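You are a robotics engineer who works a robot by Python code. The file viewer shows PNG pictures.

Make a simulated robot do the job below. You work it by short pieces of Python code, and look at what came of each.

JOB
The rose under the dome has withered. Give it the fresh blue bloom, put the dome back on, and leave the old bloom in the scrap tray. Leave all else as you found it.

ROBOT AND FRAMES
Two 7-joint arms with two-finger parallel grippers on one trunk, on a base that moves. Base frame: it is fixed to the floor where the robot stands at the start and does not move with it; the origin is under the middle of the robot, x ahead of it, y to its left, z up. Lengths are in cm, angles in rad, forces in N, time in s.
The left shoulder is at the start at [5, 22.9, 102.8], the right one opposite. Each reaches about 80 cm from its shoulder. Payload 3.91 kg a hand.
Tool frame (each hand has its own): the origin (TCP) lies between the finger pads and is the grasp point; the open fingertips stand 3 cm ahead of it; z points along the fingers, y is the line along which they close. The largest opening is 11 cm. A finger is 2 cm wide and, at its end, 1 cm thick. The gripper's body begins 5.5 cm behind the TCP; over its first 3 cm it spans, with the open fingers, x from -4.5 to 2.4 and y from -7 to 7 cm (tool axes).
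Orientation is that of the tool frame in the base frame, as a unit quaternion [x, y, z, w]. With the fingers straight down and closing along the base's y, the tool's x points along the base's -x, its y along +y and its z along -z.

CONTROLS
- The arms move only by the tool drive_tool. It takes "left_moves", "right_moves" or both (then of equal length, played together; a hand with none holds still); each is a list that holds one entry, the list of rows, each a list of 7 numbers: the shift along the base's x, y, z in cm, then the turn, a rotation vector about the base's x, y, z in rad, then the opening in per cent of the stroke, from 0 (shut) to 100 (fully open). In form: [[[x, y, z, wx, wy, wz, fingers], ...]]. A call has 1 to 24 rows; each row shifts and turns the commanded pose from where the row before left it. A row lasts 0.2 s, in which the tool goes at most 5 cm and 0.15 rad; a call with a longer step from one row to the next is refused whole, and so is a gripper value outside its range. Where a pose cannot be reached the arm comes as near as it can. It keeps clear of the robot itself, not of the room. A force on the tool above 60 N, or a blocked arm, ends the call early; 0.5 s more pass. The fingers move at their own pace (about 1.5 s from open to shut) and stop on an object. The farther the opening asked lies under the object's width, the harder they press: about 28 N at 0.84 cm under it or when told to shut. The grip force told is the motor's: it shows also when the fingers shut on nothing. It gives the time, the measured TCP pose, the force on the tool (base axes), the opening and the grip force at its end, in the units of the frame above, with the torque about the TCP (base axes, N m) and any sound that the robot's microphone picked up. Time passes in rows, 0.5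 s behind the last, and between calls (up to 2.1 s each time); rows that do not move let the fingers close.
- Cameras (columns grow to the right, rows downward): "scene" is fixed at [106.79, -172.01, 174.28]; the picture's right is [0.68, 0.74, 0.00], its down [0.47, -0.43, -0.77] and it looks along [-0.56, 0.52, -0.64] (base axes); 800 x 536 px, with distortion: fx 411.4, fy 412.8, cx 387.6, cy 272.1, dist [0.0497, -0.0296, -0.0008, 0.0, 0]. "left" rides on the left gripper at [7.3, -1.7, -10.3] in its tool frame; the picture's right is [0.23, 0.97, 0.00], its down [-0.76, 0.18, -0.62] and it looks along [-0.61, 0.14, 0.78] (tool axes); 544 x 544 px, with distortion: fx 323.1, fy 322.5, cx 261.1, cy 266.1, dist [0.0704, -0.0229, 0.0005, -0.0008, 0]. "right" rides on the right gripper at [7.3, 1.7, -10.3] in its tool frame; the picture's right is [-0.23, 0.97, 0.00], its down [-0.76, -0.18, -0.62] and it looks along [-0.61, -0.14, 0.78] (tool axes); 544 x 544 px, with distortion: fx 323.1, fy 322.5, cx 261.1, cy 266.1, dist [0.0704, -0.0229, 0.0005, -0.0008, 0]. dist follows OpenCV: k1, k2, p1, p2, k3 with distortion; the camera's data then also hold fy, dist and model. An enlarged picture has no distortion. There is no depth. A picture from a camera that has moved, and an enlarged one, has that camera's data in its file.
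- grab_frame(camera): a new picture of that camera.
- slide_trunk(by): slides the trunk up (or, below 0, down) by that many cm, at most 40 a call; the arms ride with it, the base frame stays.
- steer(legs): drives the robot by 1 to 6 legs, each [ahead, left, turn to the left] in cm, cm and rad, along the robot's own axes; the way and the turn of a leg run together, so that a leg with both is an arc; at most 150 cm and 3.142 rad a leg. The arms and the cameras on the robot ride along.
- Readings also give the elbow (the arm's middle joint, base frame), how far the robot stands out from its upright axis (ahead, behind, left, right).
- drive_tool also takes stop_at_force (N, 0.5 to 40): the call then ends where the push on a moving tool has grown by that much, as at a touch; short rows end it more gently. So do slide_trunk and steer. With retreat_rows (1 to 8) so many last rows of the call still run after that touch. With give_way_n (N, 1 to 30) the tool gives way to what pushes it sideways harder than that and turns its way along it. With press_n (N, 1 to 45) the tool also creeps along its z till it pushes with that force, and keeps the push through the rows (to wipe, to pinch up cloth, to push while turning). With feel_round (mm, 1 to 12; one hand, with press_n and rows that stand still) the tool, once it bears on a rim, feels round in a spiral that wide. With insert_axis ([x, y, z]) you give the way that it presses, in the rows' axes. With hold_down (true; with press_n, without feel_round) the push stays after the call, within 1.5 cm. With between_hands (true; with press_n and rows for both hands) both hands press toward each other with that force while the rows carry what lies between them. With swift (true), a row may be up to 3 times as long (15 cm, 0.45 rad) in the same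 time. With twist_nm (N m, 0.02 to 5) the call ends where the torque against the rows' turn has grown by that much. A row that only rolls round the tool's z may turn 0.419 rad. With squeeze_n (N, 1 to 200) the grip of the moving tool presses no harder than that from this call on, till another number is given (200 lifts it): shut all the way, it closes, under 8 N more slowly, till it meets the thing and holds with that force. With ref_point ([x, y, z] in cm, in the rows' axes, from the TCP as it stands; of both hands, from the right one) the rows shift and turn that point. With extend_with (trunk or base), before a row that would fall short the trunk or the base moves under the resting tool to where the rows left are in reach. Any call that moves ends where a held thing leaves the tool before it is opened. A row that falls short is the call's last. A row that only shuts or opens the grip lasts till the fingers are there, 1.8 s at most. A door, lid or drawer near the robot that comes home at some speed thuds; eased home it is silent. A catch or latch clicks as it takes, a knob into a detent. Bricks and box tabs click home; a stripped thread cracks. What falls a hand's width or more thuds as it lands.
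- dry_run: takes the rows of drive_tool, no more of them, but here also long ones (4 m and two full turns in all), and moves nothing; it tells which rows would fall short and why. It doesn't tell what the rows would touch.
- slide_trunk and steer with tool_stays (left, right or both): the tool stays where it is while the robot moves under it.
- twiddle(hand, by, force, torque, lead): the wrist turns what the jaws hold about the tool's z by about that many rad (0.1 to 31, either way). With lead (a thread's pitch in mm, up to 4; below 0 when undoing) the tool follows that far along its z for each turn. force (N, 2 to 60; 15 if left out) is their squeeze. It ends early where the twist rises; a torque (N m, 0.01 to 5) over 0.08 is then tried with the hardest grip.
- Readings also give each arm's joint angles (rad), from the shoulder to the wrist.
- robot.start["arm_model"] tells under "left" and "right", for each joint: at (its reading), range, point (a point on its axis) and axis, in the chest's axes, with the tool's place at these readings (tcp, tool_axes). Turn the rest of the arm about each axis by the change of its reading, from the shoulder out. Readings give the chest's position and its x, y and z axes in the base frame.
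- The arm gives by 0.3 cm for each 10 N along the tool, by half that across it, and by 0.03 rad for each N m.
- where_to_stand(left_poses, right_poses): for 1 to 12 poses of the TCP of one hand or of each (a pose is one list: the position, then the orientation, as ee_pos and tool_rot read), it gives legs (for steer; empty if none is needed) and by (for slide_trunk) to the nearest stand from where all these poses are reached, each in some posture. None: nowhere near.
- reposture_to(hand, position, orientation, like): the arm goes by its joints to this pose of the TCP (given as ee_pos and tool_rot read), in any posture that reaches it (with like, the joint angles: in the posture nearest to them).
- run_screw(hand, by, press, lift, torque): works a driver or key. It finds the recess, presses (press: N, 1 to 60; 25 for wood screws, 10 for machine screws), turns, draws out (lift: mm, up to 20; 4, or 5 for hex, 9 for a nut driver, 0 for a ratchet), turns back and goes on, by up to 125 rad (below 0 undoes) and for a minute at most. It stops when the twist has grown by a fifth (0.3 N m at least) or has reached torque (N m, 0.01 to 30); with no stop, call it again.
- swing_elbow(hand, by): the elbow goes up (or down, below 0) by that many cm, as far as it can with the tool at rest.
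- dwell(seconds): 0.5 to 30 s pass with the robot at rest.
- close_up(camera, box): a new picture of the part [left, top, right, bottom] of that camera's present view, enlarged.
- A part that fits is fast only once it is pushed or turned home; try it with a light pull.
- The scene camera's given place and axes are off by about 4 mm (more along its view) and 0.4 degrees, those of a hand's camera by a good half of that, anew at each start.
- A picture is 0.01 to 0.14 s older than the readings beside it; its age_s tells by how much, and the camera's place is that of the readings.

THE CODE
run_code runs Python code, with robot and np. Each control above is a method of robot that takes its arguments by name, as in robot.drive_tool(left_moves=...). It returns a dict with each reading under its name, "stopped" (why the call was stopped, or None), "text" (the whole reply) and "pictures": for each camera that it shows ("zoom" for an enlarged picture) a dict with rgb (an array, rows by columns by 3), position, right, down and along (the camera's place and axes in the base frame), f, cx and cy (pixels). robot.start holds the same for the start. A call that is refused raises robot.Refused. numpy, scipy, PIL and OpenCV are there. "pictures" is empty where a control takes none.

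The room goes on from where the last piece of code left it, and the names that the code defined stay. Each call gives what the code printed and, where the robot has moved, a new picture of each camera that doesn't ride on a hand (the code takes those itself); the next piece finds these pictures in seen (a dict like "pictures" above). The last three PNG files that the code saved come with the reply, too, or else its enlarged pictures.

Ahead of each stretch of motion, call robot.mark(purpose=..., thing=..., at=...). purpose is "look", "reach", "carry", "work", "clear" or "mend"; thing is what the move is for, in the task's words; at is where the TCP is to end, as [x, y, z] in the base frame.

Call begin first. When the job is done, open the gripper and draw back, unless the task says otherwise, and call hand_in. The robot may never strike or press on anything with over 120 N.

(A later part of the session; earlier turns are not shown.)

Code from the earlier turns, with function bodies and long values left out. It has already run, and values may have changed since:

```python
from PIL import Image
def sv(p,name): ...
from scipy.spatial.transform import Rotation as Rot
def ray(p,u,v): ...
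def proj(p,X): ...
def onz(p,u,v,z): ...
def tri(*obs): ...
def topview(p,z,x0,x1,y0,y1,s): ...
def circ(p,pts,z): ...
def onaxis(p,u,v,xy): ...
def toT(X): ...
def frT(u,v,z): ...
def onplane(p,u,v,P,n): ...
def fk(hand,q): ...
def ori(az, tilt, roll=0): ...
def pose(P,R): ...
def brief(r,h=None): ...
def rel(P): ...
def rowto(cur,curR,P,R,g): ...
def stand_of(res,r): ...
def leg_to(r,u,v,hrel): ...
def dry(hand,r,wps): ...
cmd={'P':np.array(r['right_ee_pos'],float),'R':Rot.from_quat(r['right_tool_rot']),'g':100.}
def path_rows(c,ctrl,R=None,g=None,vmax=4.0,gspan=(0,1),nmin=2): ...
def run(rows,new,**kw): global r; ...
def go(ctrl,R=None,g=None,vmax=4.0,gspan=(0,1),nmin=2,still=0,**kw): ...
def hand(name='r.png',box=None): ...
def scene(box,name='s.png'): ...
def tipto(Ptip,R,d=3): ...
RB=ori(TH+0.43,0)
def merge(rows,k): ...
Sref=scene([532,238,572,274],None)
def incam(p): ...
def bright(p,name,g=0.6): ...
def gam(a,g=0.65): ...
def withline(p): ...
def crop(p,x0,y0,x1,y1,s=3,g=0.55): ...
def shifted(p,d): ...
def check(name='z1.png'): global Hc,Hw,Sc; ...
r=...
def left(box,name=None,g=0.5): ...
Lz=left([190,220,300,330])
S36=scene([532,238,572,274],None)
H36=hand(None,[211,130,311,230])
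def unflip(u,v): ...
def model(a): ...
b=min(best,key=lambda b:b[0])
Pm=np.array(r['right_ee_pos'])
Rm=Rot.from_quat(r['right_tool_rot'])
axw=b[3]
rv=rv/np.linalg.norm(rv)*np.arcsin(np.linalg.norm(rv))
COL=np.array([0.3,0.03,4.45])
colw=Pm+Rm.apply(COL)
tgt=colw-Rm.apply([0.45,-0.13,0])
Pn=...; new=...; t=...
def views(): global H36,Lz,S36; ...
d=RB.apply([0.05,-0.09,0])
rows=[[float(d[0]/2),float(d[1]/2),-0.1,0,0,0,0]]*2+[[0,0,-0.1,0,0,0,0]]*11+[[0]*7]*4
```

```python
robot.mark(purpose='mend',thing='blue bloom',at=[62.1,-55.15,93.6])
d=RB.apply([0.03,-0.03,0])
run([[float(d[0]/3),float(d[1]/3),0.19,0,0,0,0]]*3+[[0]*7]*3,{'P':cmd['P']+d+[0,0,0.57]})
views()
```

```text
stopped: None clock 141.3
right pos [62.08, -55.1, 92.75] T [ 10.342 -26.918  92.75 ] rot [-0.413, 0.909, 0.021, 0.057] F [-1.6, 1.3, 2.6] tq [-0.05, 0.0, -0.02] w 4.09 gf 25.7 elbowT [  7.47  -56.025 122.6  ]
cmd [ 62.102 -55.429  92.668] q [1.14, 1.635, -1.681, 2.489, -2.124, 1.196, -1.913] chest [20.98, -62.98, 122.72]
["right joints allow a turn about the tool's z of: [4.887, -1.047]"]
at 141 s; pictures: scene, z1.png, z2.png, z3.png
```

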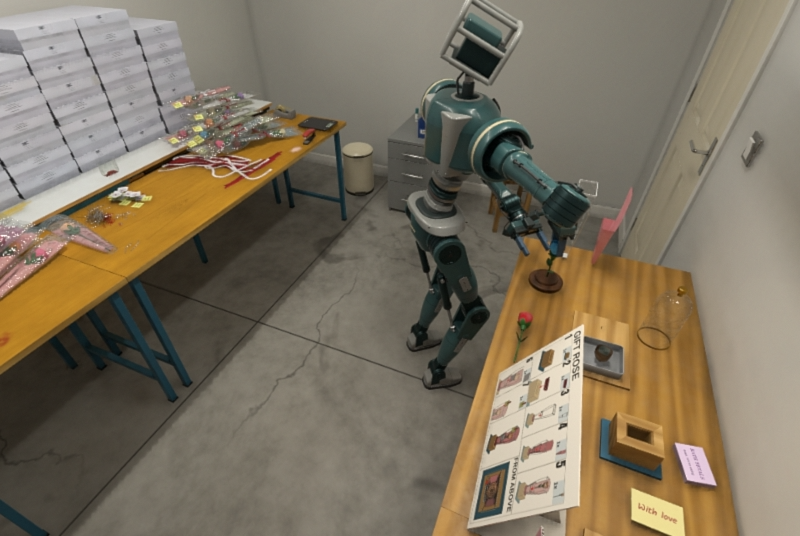

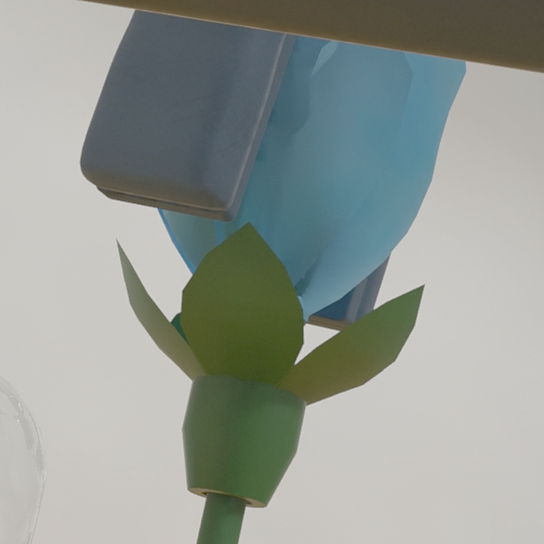

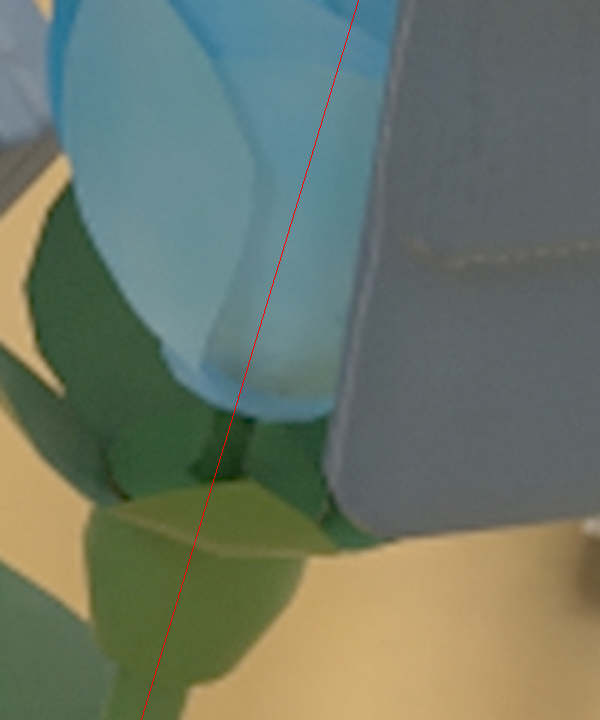

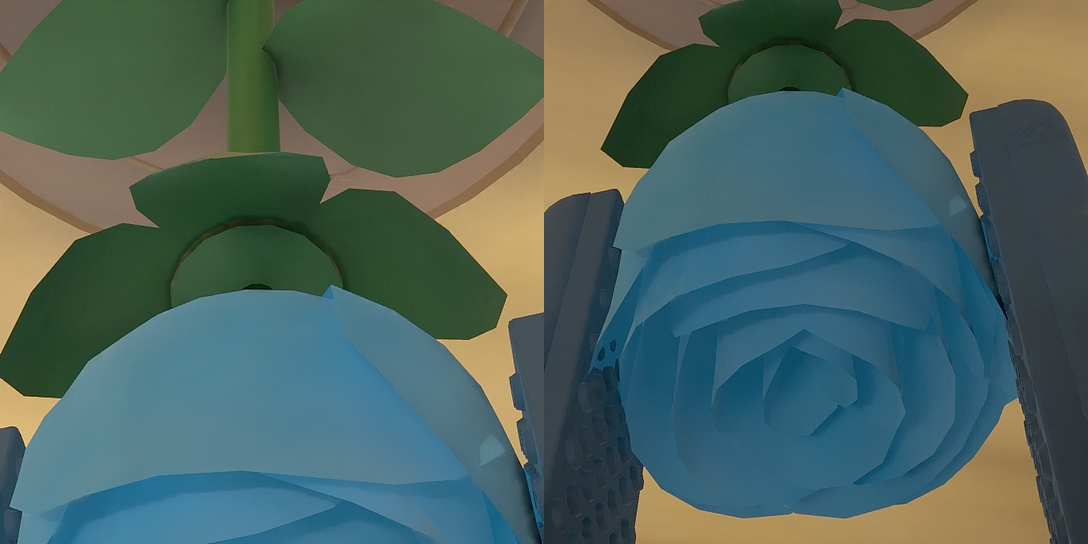

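```python
robot.mark(purpose='mend',thing='blue bloom',at=[62.1,-55.15,93.6])
d=RB.apply([0,0.05,0])+[0,0,0.06]
run([[*map(float,d),0,0,0,0],[0]*7,[0,0,0,0,0,0,44],[0,0,0,0,0,0,44]],{'P':cmd['P']+d,'g':44.})
views()
```

```text
stopped: None clock 142.4
right pos [62.07, -55.09, 92.76] T [ 10.337 -26.905  92.76 ] rot [-0.413, 0.909, 0.021, 0.057] F [-0.1, 0.5, 0.2] tq [-0.01, 0.0, -0.01] w 4.81 gf 0.2 elbowT [  7.581 -55.658 122.43 ]
cmd [ 62.065 -55.396  92.728] q [1.138, 1.634, -1.679, 2.489, -2.124, 1.199, -1.909] chest [21.01, -63.0, 122.72]
["right joints allow a turn about the tool's z of: [4.887, -1.047]"]
at 142 s; pictures: scene, z1.png, z2.png, z3.png
```

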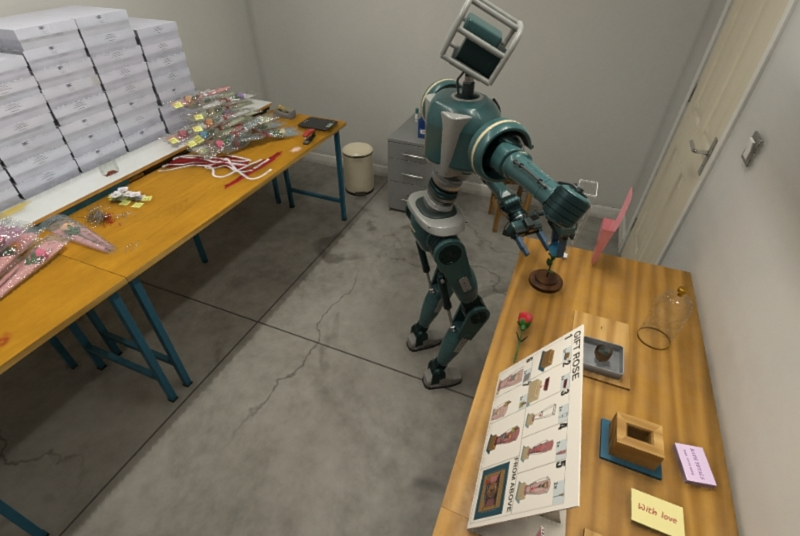

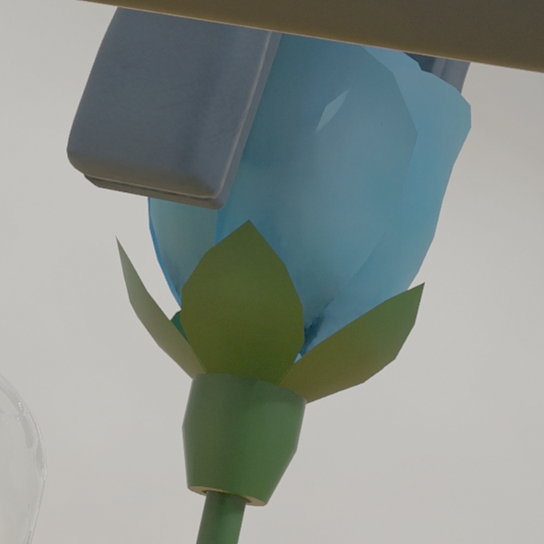

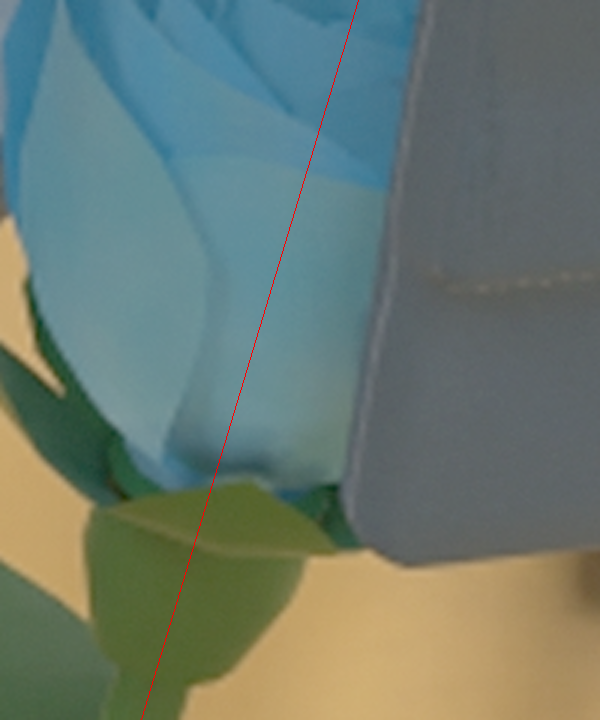

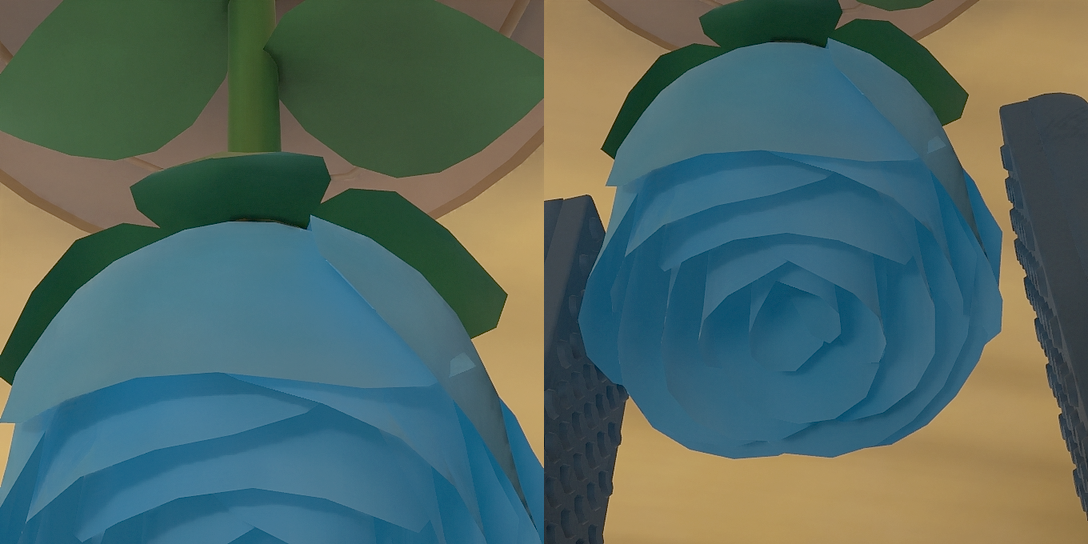

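```python
robot.mark(purpose='reach',thing='blue bloom',at=[62.25,-55.05,93.1])
Rm=Rot.from_quat(r['right_tool_rot']); print((RB.inv()*Rm).as_rotvec(),(RB.inv()*cmd['R']).as_rotvec())
cmd['R']=Rm
go([cmd['P']+[0.2,0.03,0.35]],R=RB,g=44,nmin=4,still=1)
Hw=hand('z1.png',[130,30,430,330]); Sc=scene([532,238,572,274],None); Image.fromarray(np.hstack([withline(Sref),withline(Sc)])).save('z2.png'); Lz=left([190,220,300,330],'z3.png')
```

```text
[ 0.009 -0.121  0.   ] [ 0.006 -0.137  0.008]
stopped: None clock 143.7
right pos [62.27, -55.03, 93.0] T [ 10.544 -26.932  93.   ] rot [-0.412, 0.911, 0.001, 0.0] F [-0.6, 0.3, 0.3] tq [-0.03, -0.04, 0.0] w 4.81 gf 0.0 elbowT [  8.479 -55.393 122.33 ]
cmd [ 62.265 -55.366  93.078] q [1.164, 1.607, -1.639, 2.417, -1.93, 1.25, -2.009] chest [21.01, -63.0, 122.72]
["right joints allow a turn about the tool's z of: [4.887, -0.873]"]
at 144 s; pictures: scene, z1.png, z2.png, z3.png
```

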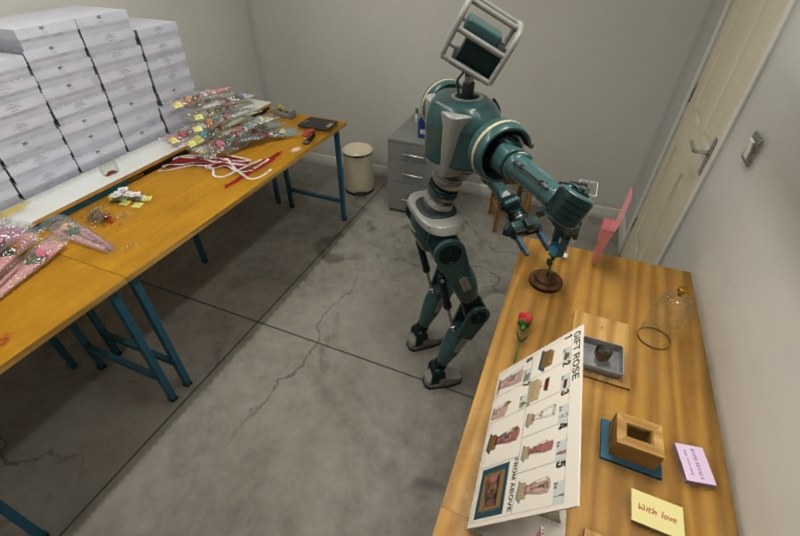

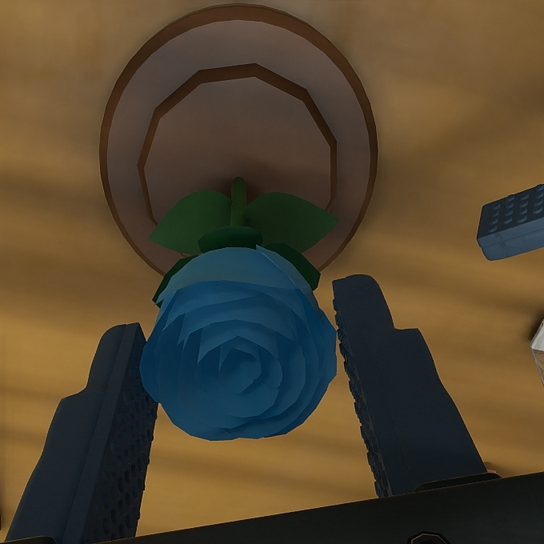

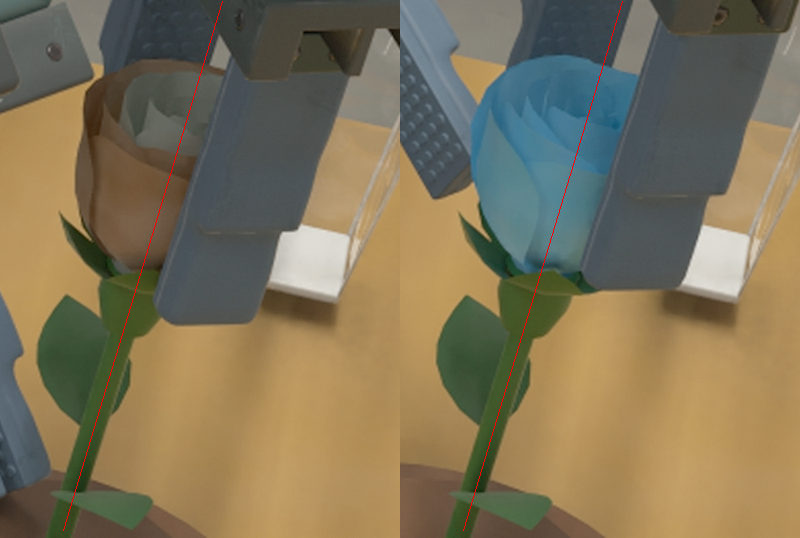

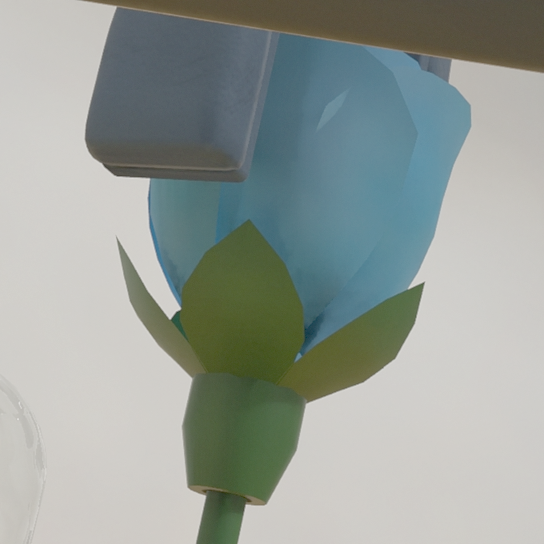

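```python
robot.mark(purpose='work',thing='blue bloom',at=[62.2,-55.1,93.15])
d=RB.apply([0.1,-0.03,0])+[0,0,0.3]
run([[*map(float,d),0,0,0,44],[0,0,0,0,0,0,44],[0]*7,[0]*7,[0]*7],{'P':cmd['P']+d,'g':0.},squeeze_n=22)
Sb=scene([532,238,572,274],None); G5=cmd['P'].copy()
run([[0,0,-0.12,0,0,0,0]]*8+[[0]*7]*3,{'P':cmd['P']-[0,0,0.96]},stop_at_force=30)
Hw=hand('z1.png',[130,30,430,330]); Sc=scene([532,238,572,274],None)
Image.fromarray(np.hstack([crop(Sref,340,170,470,320),crop(Sb,340,170,470,320),crop(Sc,340,170,470,320)])).save('z2.png'); Lz=left([190,220,300,330],'z3.png')
```

```text
stopped: None clock 145.3
right pos [62.31, -55.16, 93.41] T [ 10.527 -27.067  93.41 ] rot [-0.412, 0.911, 0.0, 0.001] F [0.9, 0.7, 0.0] tq [0.03, 0.02, 0.0] w 4.08 gf 19.7 elbowT [  8.342 -55.233 122.01 ]
cmd [ 62.221 -55.461  93.378] q [1.168, 1.613, -1.632, 2.426, -1.923, 1.258, -2.009] chest [21.01, -62.99, 122.72]
["right joints allow a turn about the tool's z of: [4.887, -0.873]"]
stopped: None clock 147.7
right pos [62.24, -55.18, 93.2] T [ 10.455 -27.056  93.2  ] rot [-0.411, 0.912, 0.001, 0.003] F [1.1, 0.6, 19.5] tq [-0.06, 0.07, 0.0] w 4.08 gf 19.7 elbowT [  8.342 -55.233 122.01 ]
cmd [ 62.221 -55.461  92.418] q [1.159, 1.609, -1.634, 2.421, -1.936, 1.248, -2.007] chest [20.9, -63.14, 122.57]
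["right joints allow a turn about the tool's z of: [4.887, -0.873]", 'heard: snap']
at 148 s; pictures: scene, z1.png, z2.png, z3.png
```

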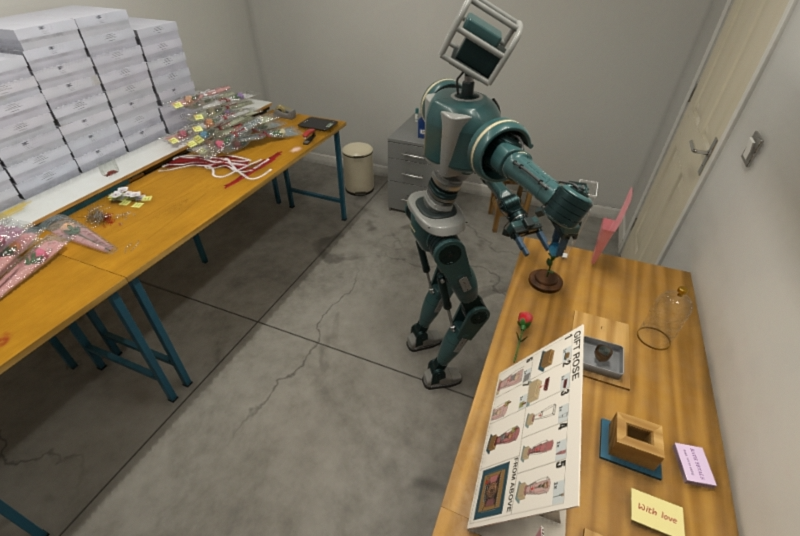

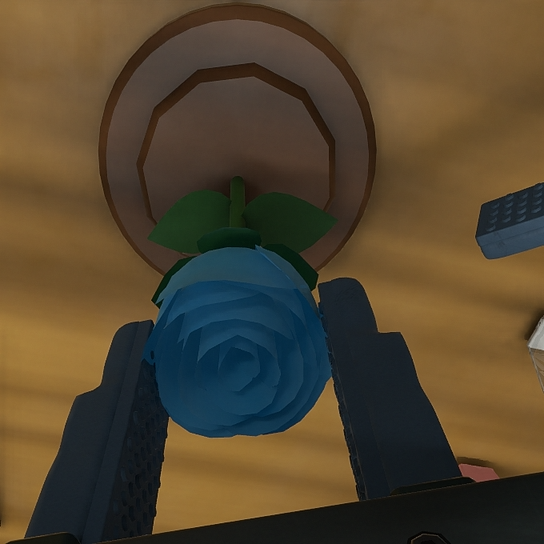

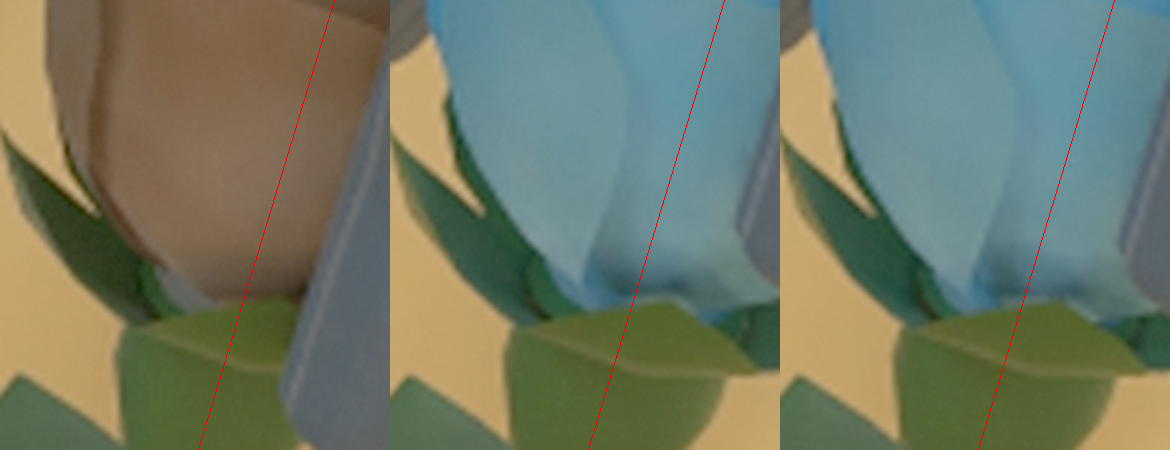

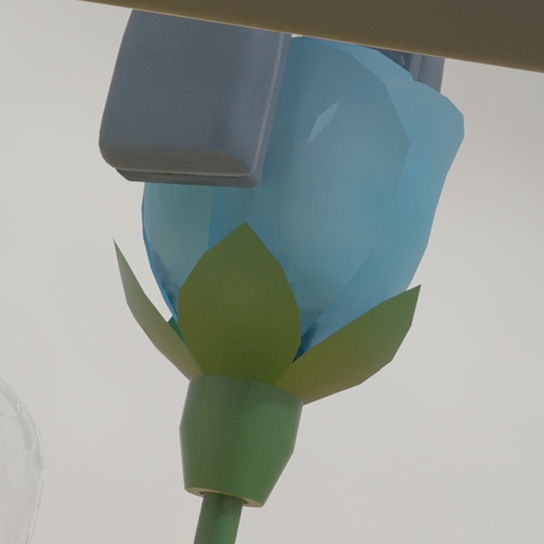

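```python
robot.mark(purpose='work',thing='blue bloom',at=[62.25,-55.15,93.35])
dz=[0.15,0.2,0.2,0.15,0.1]
run([[0,0,d,0,0,0,0] for d in dz]+[[0]*7]*3,{'P':cmd['P']+[0,0,sum(dz)]})
f=r['right_contact_force'][2]; step=float(np.clip((f+2.2)/24,0,0.2))
if step>0.02:
    run([[0,0,step/2,0,0,0,0]]*2+[[0]*7]*4,{'P':cmd['P']+[0,0,step]})
Sd=scene([532,238,572,274],None)
Image.fromarray(np.hstack([crop(Sb,340,170,470,320),crop(Sc,340,170,470,320),crop(Sd,340,170,470,320)])).save('z2.png'); Lz2=left([190,220,300,330],'z3.png')
```

```text
stopped: None clock 149.4
right pos [62.26, -55.32, 93.24] T [ 10.416 -27.192  93.24 ] rot [-0.412, 0.911, 0.002, 0.001] F [-0.8, 2.5, -0.3] tq [0.1, -0.03, 0.0] w 4.08 gf 19.5 elbowT [  7.734 -55.562 122.31 ]
cmd [ 62.221 -55.461  93.218] q [1.159, 1.618, -1.63, 2.428, -1.927, 1.25, -2.012] chest [20.91, -63.14, 122.63]
["right joints allow a turn about the tool's z of: [4.887, -0.873]", 'heard: pop']
stopped: None clock 150.7
right pos [62.27, -55.32, 93.25] T [ 10.425 -27.196  93.25 ] rot [-0.412, 0.911, 0.002, 0.001] F [-1.2, 1.8, 0.8] tq [0.1, 0.0, -0.01] w 4.08 gf 19.5 elbowT [  7.734 -55.562 122.31 ]
cmd [ 62.221 -55.461  93.297] q [1.159, 1.618, -1.63, 2.428, -1.927, 1.25, -2.012] chest [20.91, -63.14, 122.63]
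["right joints allow a turn about the tool's z of: [4.887, -0.873]"]
at 151 s; pictures: scene, z2.png, z3.png
```

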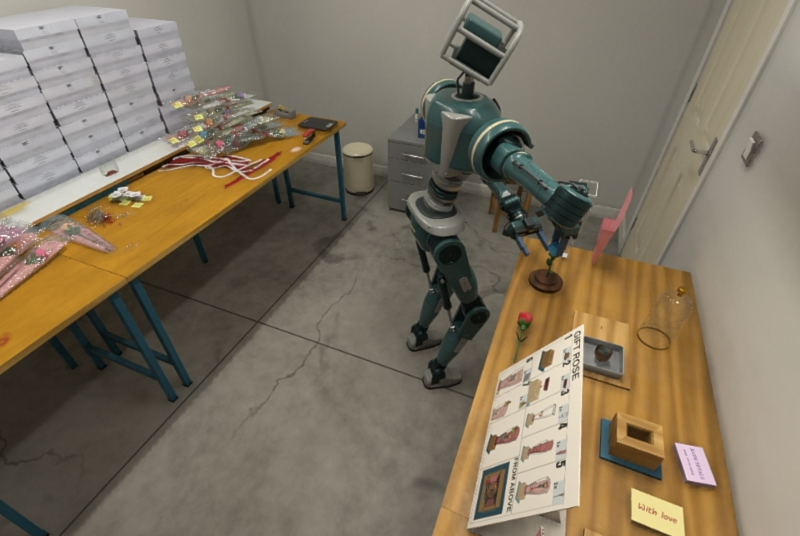

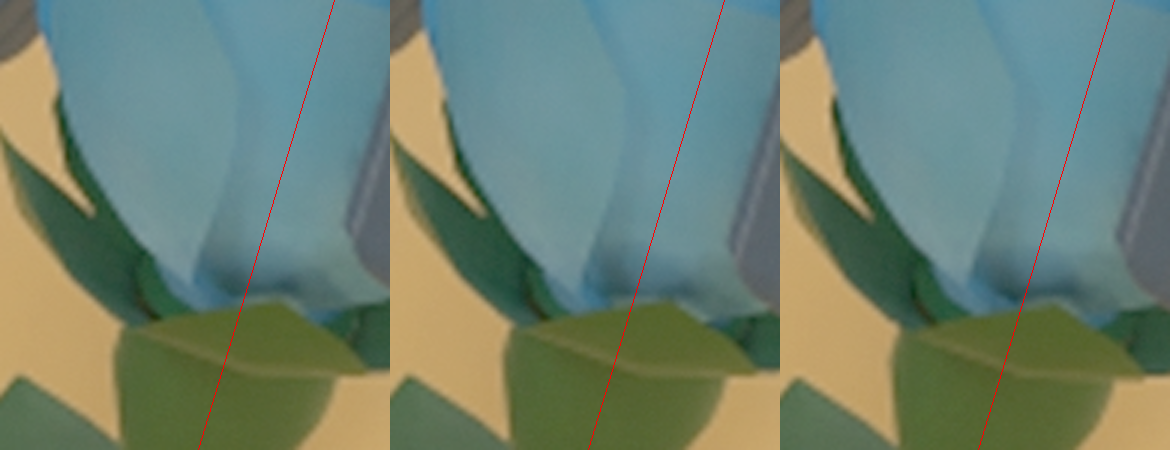

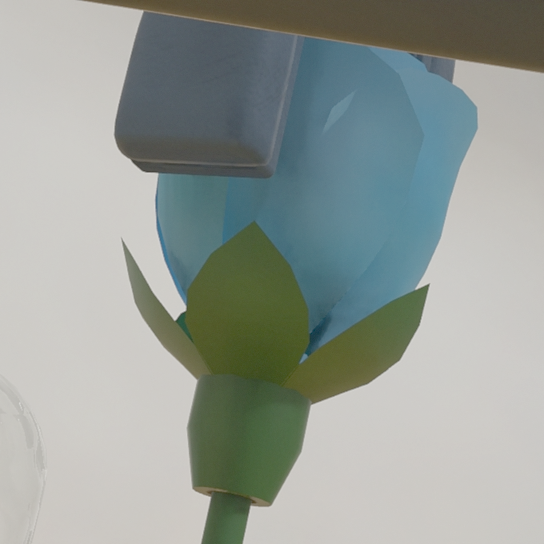

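```python
robot.mark(purpose='mend',thing='blue bloom',at=[62.2,-55.15,95.6])
dz=[0.15,0.3,0.45,0.55,0.5,0.3,0.15]
rows=[[-0.03,0.07,0.0,0,0,0,0]]*2+[[0,0,d,0,0,0,0] for d in dz]
run(rows,{'P':cmd['P']+[-0.06,0.14,sum(dz)]})
views()
```

```text
stopped: None clock 152.8
right pos [62.13, -55.06, 95.71] T [ 10.404 -26.902  95.71 ] rot [-0.411, 0.912, 0.001, 0.001] F [-0.6, 0.1, -0.7] tq [-0.03, 0.01, -0.02] w 4.08 gf 19.8 elbowT [  7.817 -55.961 122.67 ]
cmd [ 62.161 -55.321  95.697] q [1.199, 1.637, -1.567, 2.457, -1.847, 1.321, -2.023] chest [20.91, -63.16, 122.63]
["right joints allow a turn about the tool's z of: [4.887, -0.873]"]
at 153 s; pictures: scene, z1.png, z2.png, z3.png
```

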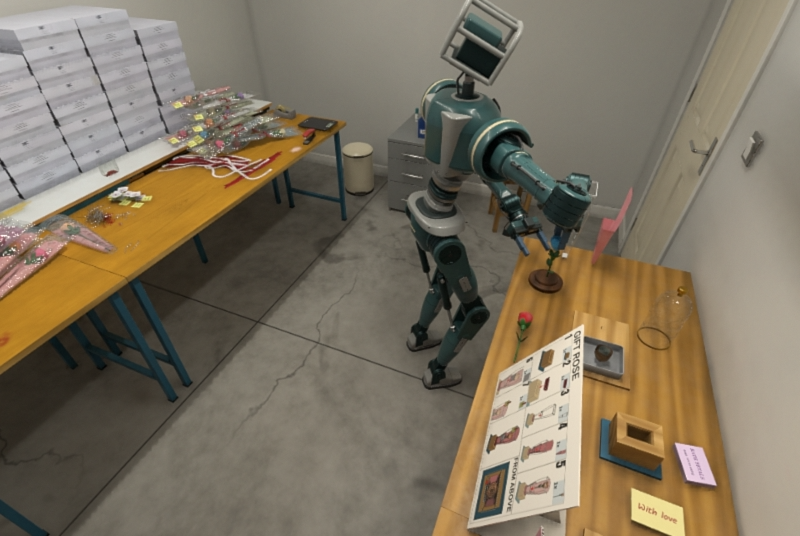

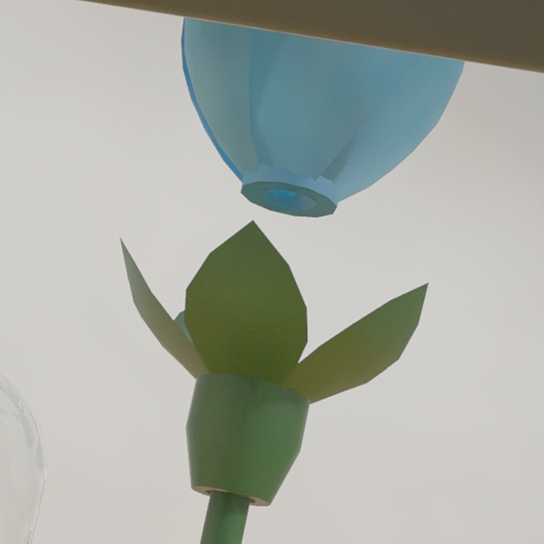

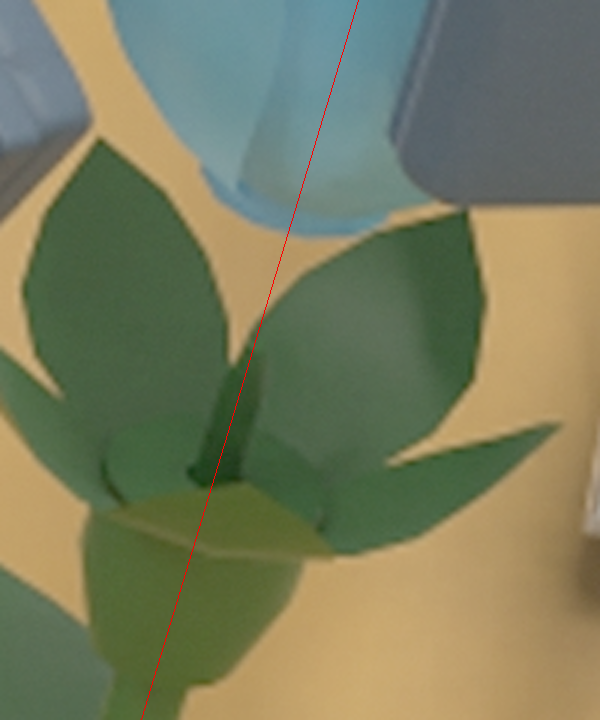

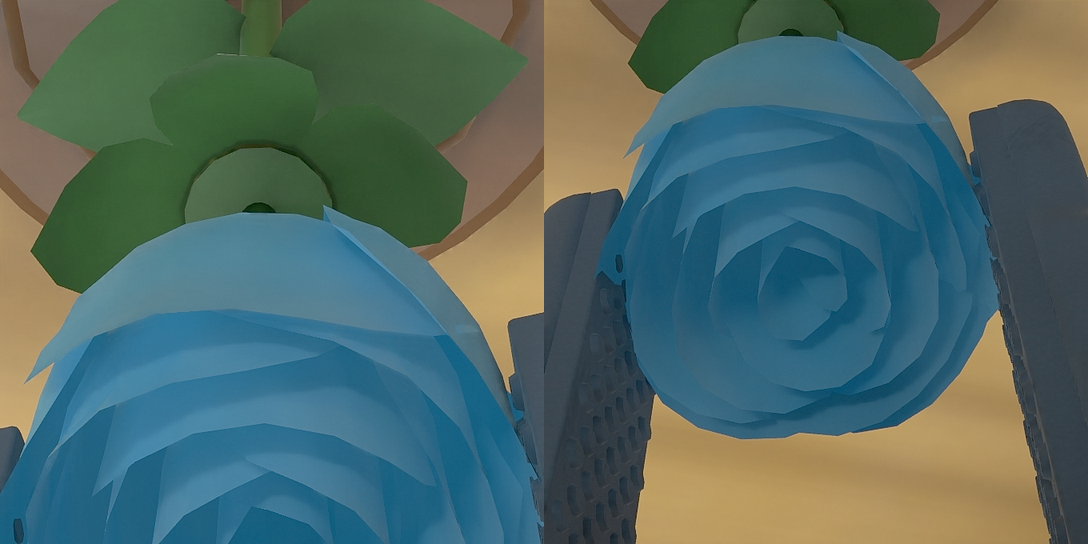

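```python
robot.mark(purpose='work',thing='blue bloom',at=[62.2,-55.15,93.2])
d=RB.apply([-0.02,-0.08,0])
dz=[0.2,0.35,0.4,0.35,0.3,0.25,0.2,0.15,0.15,0.12,0.12,0.12,0.12,0.12,0.12,0.1]
rows=[[float(d[0]/2) if i<2 else 0,float(d[1]/2) if i<2 else 0,-z_,0,0,0,0] for i,z_ in enumerate(dz)]+[[0]*7]*3
run(rows,{'P':cmd['P']+d-[0,0,sum(dz)]},stop_at_force=28)
Se=scene([532,238,572,274],None)
Image.fromarray(np.hstack([crop(Sref,340,170,470,320),crop(Sc,340,170,470,320),crop(Se,340,170,470,320)])).save('z2.png'); Lz2=left([190,220,300,330],'z3.png')
```

```text
stopped: None clock 156.8
right pos [62.34, -55.22, 93.24] T [ 10.53  -27.134  93.24 ] rot [-0.412, 0.911, 0.0, 0.001] F [0.9, -1.3, 17.2] tq [-0.07, 0.04, 0.05] w 4.08 gf 20.0 elbowT [  8.083 -55.686 122.25 ]
cmd [ 62.235 -55.359  92.527] q [1.138, 1.609, -1.613, 2.421, -1.932, 1.251, -2.007] chest [20.87, -63.09, 122.55]
["right joints allow a turn about the tool's z of: [4.887, -0.873]", 'heard: snap']
at 157 s; pictures: scene, z2.png, z3.png
```

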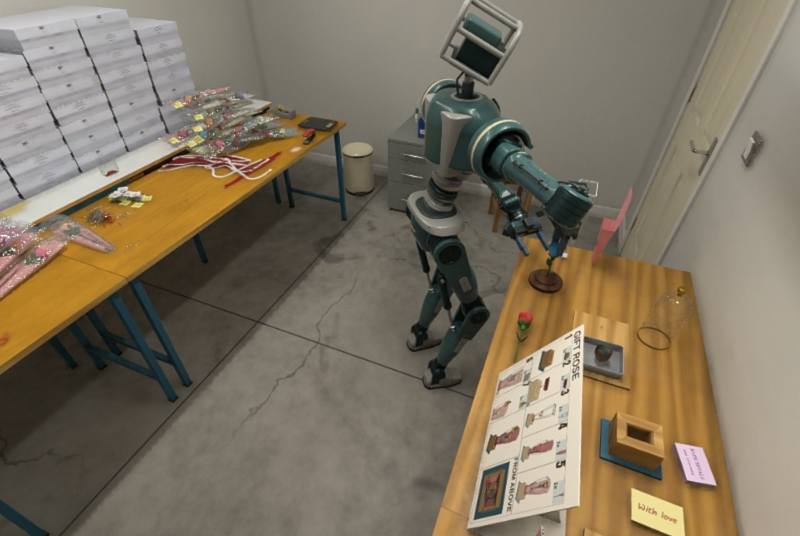

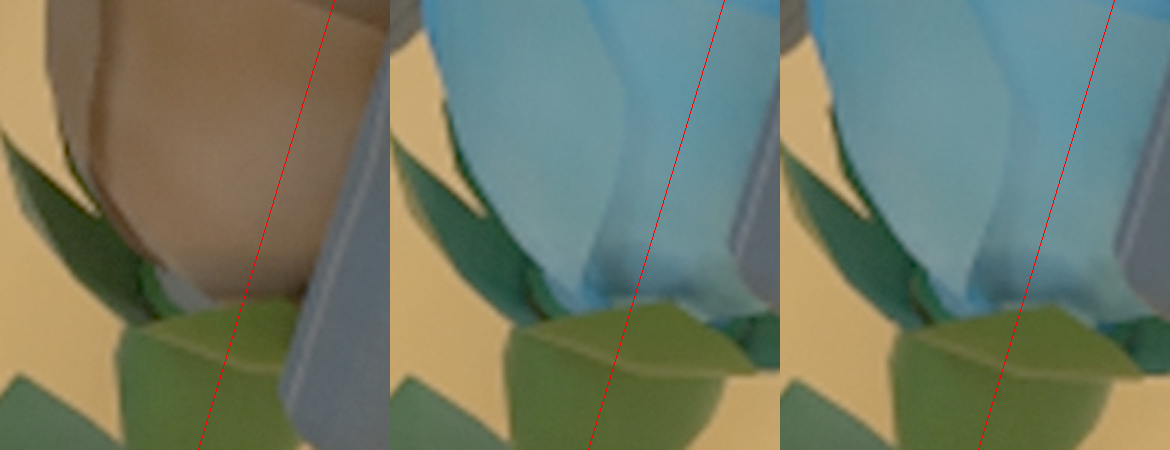

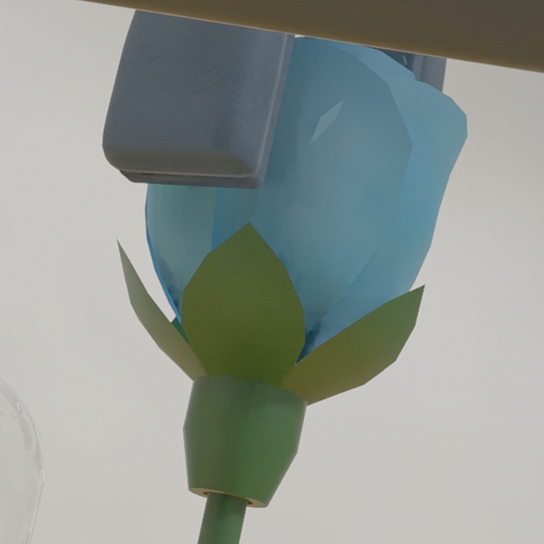

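```python
robot.mark(purpose='work',thing='blue bloom',at=[62.3,-55.2,93.4])
rows=[[-0.003,0.006,z_,0,0,0,0] for z_ in (0.1,0.14,0.14,0.12,0.1,0.08,0.06,0.05,0.04)]+[[0]*7]*4
run(rows,{'P':cmd['P']+np.array(rows)[:,:3].sum(0)})
Sf=scene([532,238,572,274],None)
Image.fromarray(np.hstack([crop(Sref,340,170,470,320),crop(Se,340,170,470,320),crop(Sf,340,170,470,320)])).save('z2.png'); L7=robot.grab_frame(camera='left')['pictures']['left']; Image.fromarray(L7['rgb'][::-1,::-1]).save('l.png')
```

```text
stopped: None clock 159.5
right pos [62.26, -55.21, 93.33] T [ 10.461 -27.092  93.33 ] rot [-0.412, 0.911, 0.0, 0.0] F [0.4, -2.0, -0.4] tq [-0.04, -0.06, 0.03] w 4.08 gf 20.0 elbowT [  8.14  -55.218 122.27 ]
cmd [ 62.208 -55.305  93.357] q [1.138, 1.607, -1.607, 2.424, -1.925, 1.26, -2.004] chest [20.91, -63.05, 122.56]
["right joints allow a turn about the tool's z of: [4.887, -0.873]", 'heard: pop']
at 160 s; pictures: scene, z2.png, l.png
```

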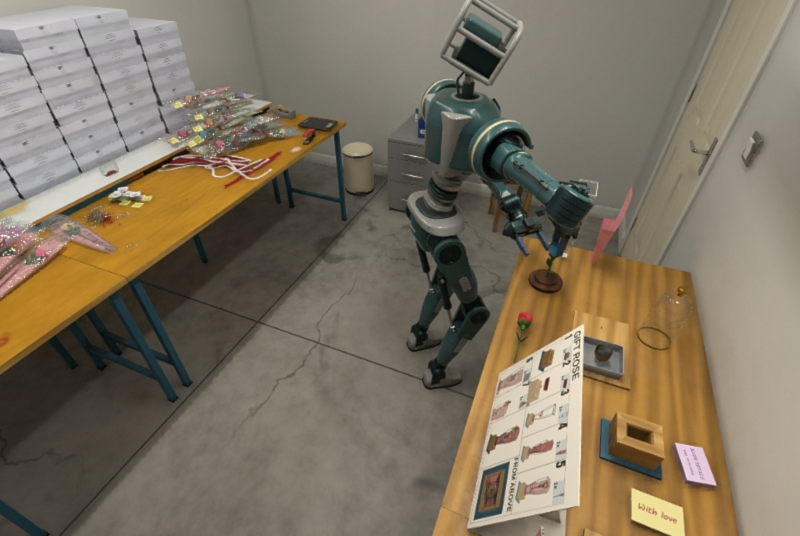

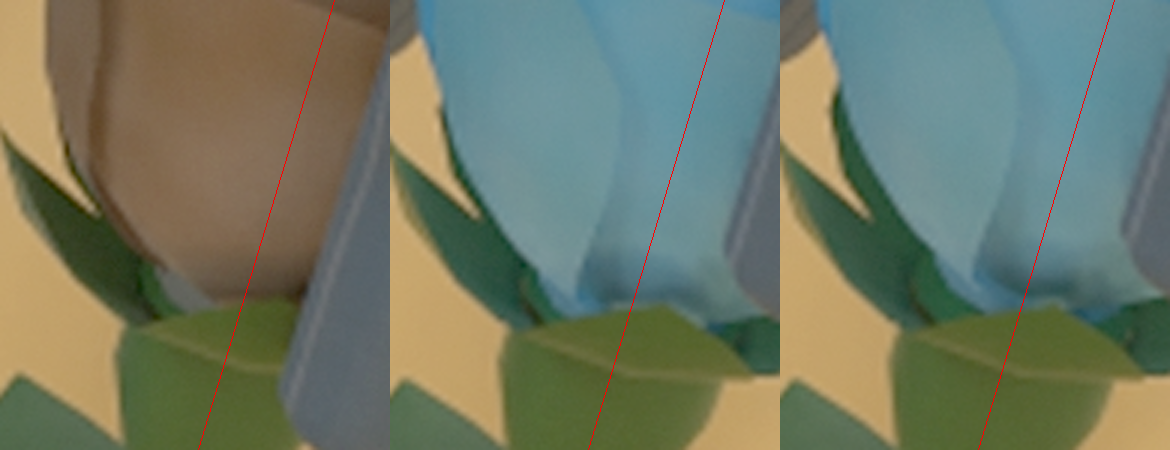

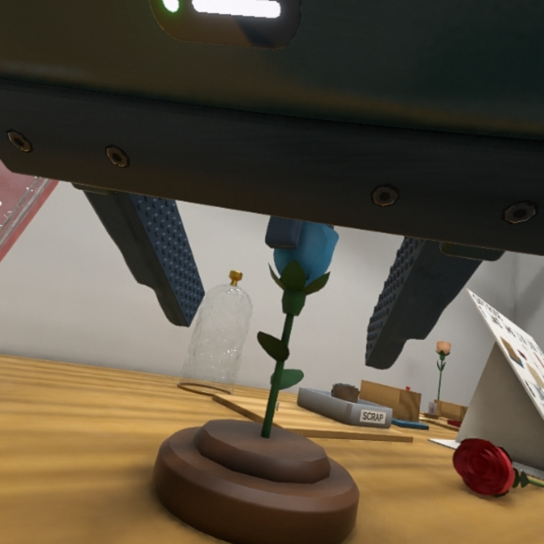

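```python
robot.mark(purpose='reach',thing='rose',at=[62.2,-55.18,91.75])
run([[0,0,-0.05,0,0,0,0],[0,0,0,0,0,0,54]],{'P':cmd['P']-[0,0,0.05],'g':54.})
go([cmd['P']+[-0.06,-0.02,-1.58]],vmax=0.6,stop_at_force=3)
Hw=hand('z1.png',[130,30,430,330]); Sg=scene([532,238,572,274],None); Image.fromarray(np.hstack([withline(Sref),withline(Sg)])).save('z2.png'); Lz2=left([190,220,300,330],'z3.png')
```

```text
stopped: None clock 160.2
right pos [62.24, -55.19, 93.34] T [ 10.451 -27.066  93.34 ] rot [-0.412, 0.911, 0.0, 0.0] F [0.2, 0.1, 0.3] tq [0.06, 0.01, 0.0] w 5.99 gf 0.0 elbowT [  8.14  -55.218 122.27 ]
cmd [ 62.208 -55.305  93.307] q [1.14, 1.607, -1.607, 2.424, -1.925, 1.26, -2.004] chest [20.9, -63.03, 122.56]
["right joints allow a turn about the tool's z of: [4.887, -0.873]"]
stopped: None clock 161.5
right pos [62.28, -54.99, 91.73] T [ 10.569 -26.9    91.73 ] rot [-0.412, 0.911, 0.0, 0.0] F [-0.1, -0.3, 0.4] tq [-0.01, 0.02, 0.0] w 5.99 gf 0.2 elbowT [  8.635 -54.948 121.96 ]
cmd [ 62.148 -55.325  91.727] q [1.105, 1.581, -1.632, 2.396, -1.976, 1.22, -1.99] chest [20.9, -63.03, 122.56]
["right joints allow a turn about the tool's z of: [4.887, -0.873]"]
at 162 s; pictures: scene, z1.png, z2.png, z3.png
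```

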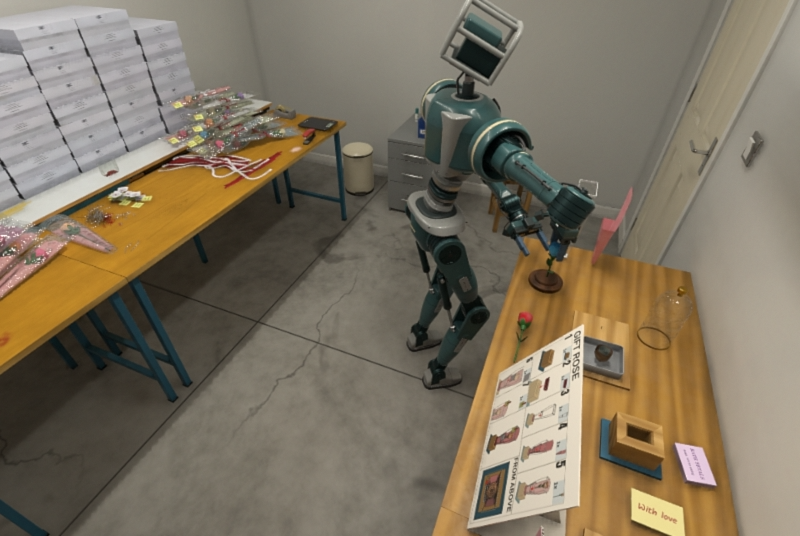

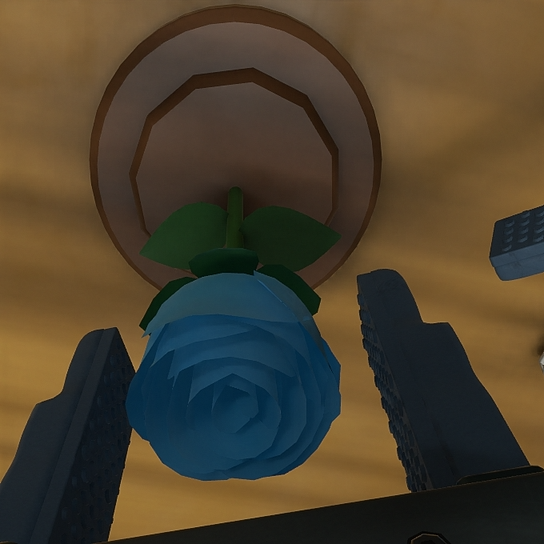

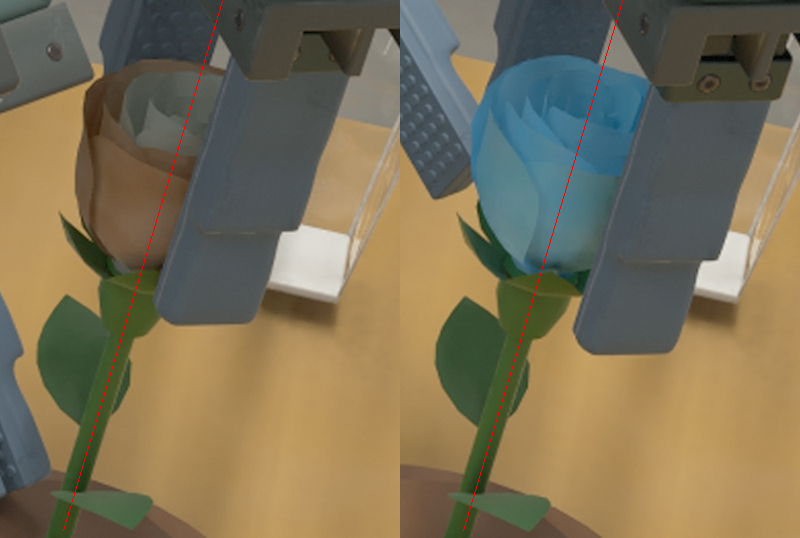

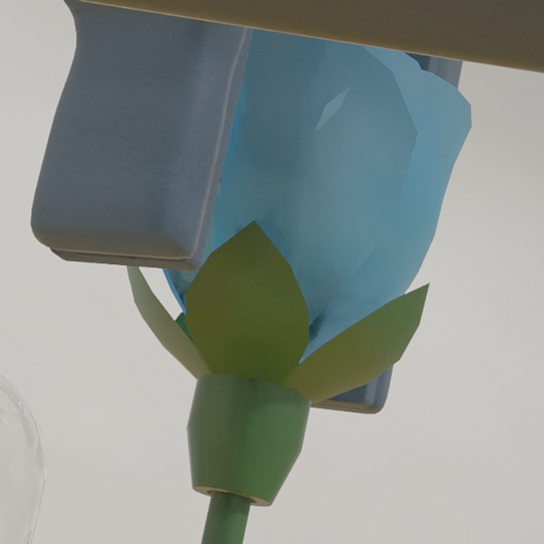

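```python
d=RB.apply([0.3,-0.04,0])
run([[*map(float,d),0,0,0,50],[0,0,0,0,0,0,48],[0]*7,[0]*7,[0]*7],{'P':cmd['P']+d,'g':0.},squeeze_n=24)
G6=cmd['P'].copy(); Hw0=hand(None,[130,30,430,330])
robot.mark(purpose='carry',thing='rose',at=[87.8,-39.5,91.8])
go([G6+[0,0,1.4]],vmax=0.4,still=2)
Hw=hand(None,[130,30,430,330]); Image.fromarray(np.hstack([gam(Hw0['rgb']),gam(Hw['rgb'])])).save('z1.png'); L7=robot.grab_frame(camera='left')['pictures']['left']; Image.fromarray(L7['rgb'][::-1,::-1]).save('l.png')
```

```text
stopped: None clock 163.1
right pos [62.08, -55.25, 91.75] T [ 10.28  -27.055  91.75 ] rot [-0.412, 0.911, -0.001, 0.0] F [1.4, -0.5, -0.2] tq [0.0, 0.03, 0.05] w 4.19 gf 22.1 elbowT [  8.949 -55.078 121.66 ]
cmd [ 61.981 -55.577  91.727] q [1.1, 1.59, -1.635, 2.405, -1.981, 1.215, -1.988] chest [20.91, -63.04, 122.56]
["right joints allow a turn about the tool's z of: [4.887, -0.873]"]
stopped: None clock 164.8
right pos [62.05, -55.26, 93.07] T [ 10.249 -27.051  93.07 ] rot [-0.412, 0.911, -0.001, 0.0] F [1.0, -0.5, -5.9] tq [0.02, -0.02, 0.0] w 4.19 gf 21.8 elbowT [  8.263 -55.263 122.06 ]
cmd [ 61.981 -55.577  93.127] q [1.121, 1.609, -1.602, 2.429, -1.937, 1.251, -1.998] chest [20.94, -63.03, 122.56]
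["right joints allow a turn about the tool's z of: [4.887, -0.873]"]
at 165 s; pictures: scene, z1.png, l.png
```

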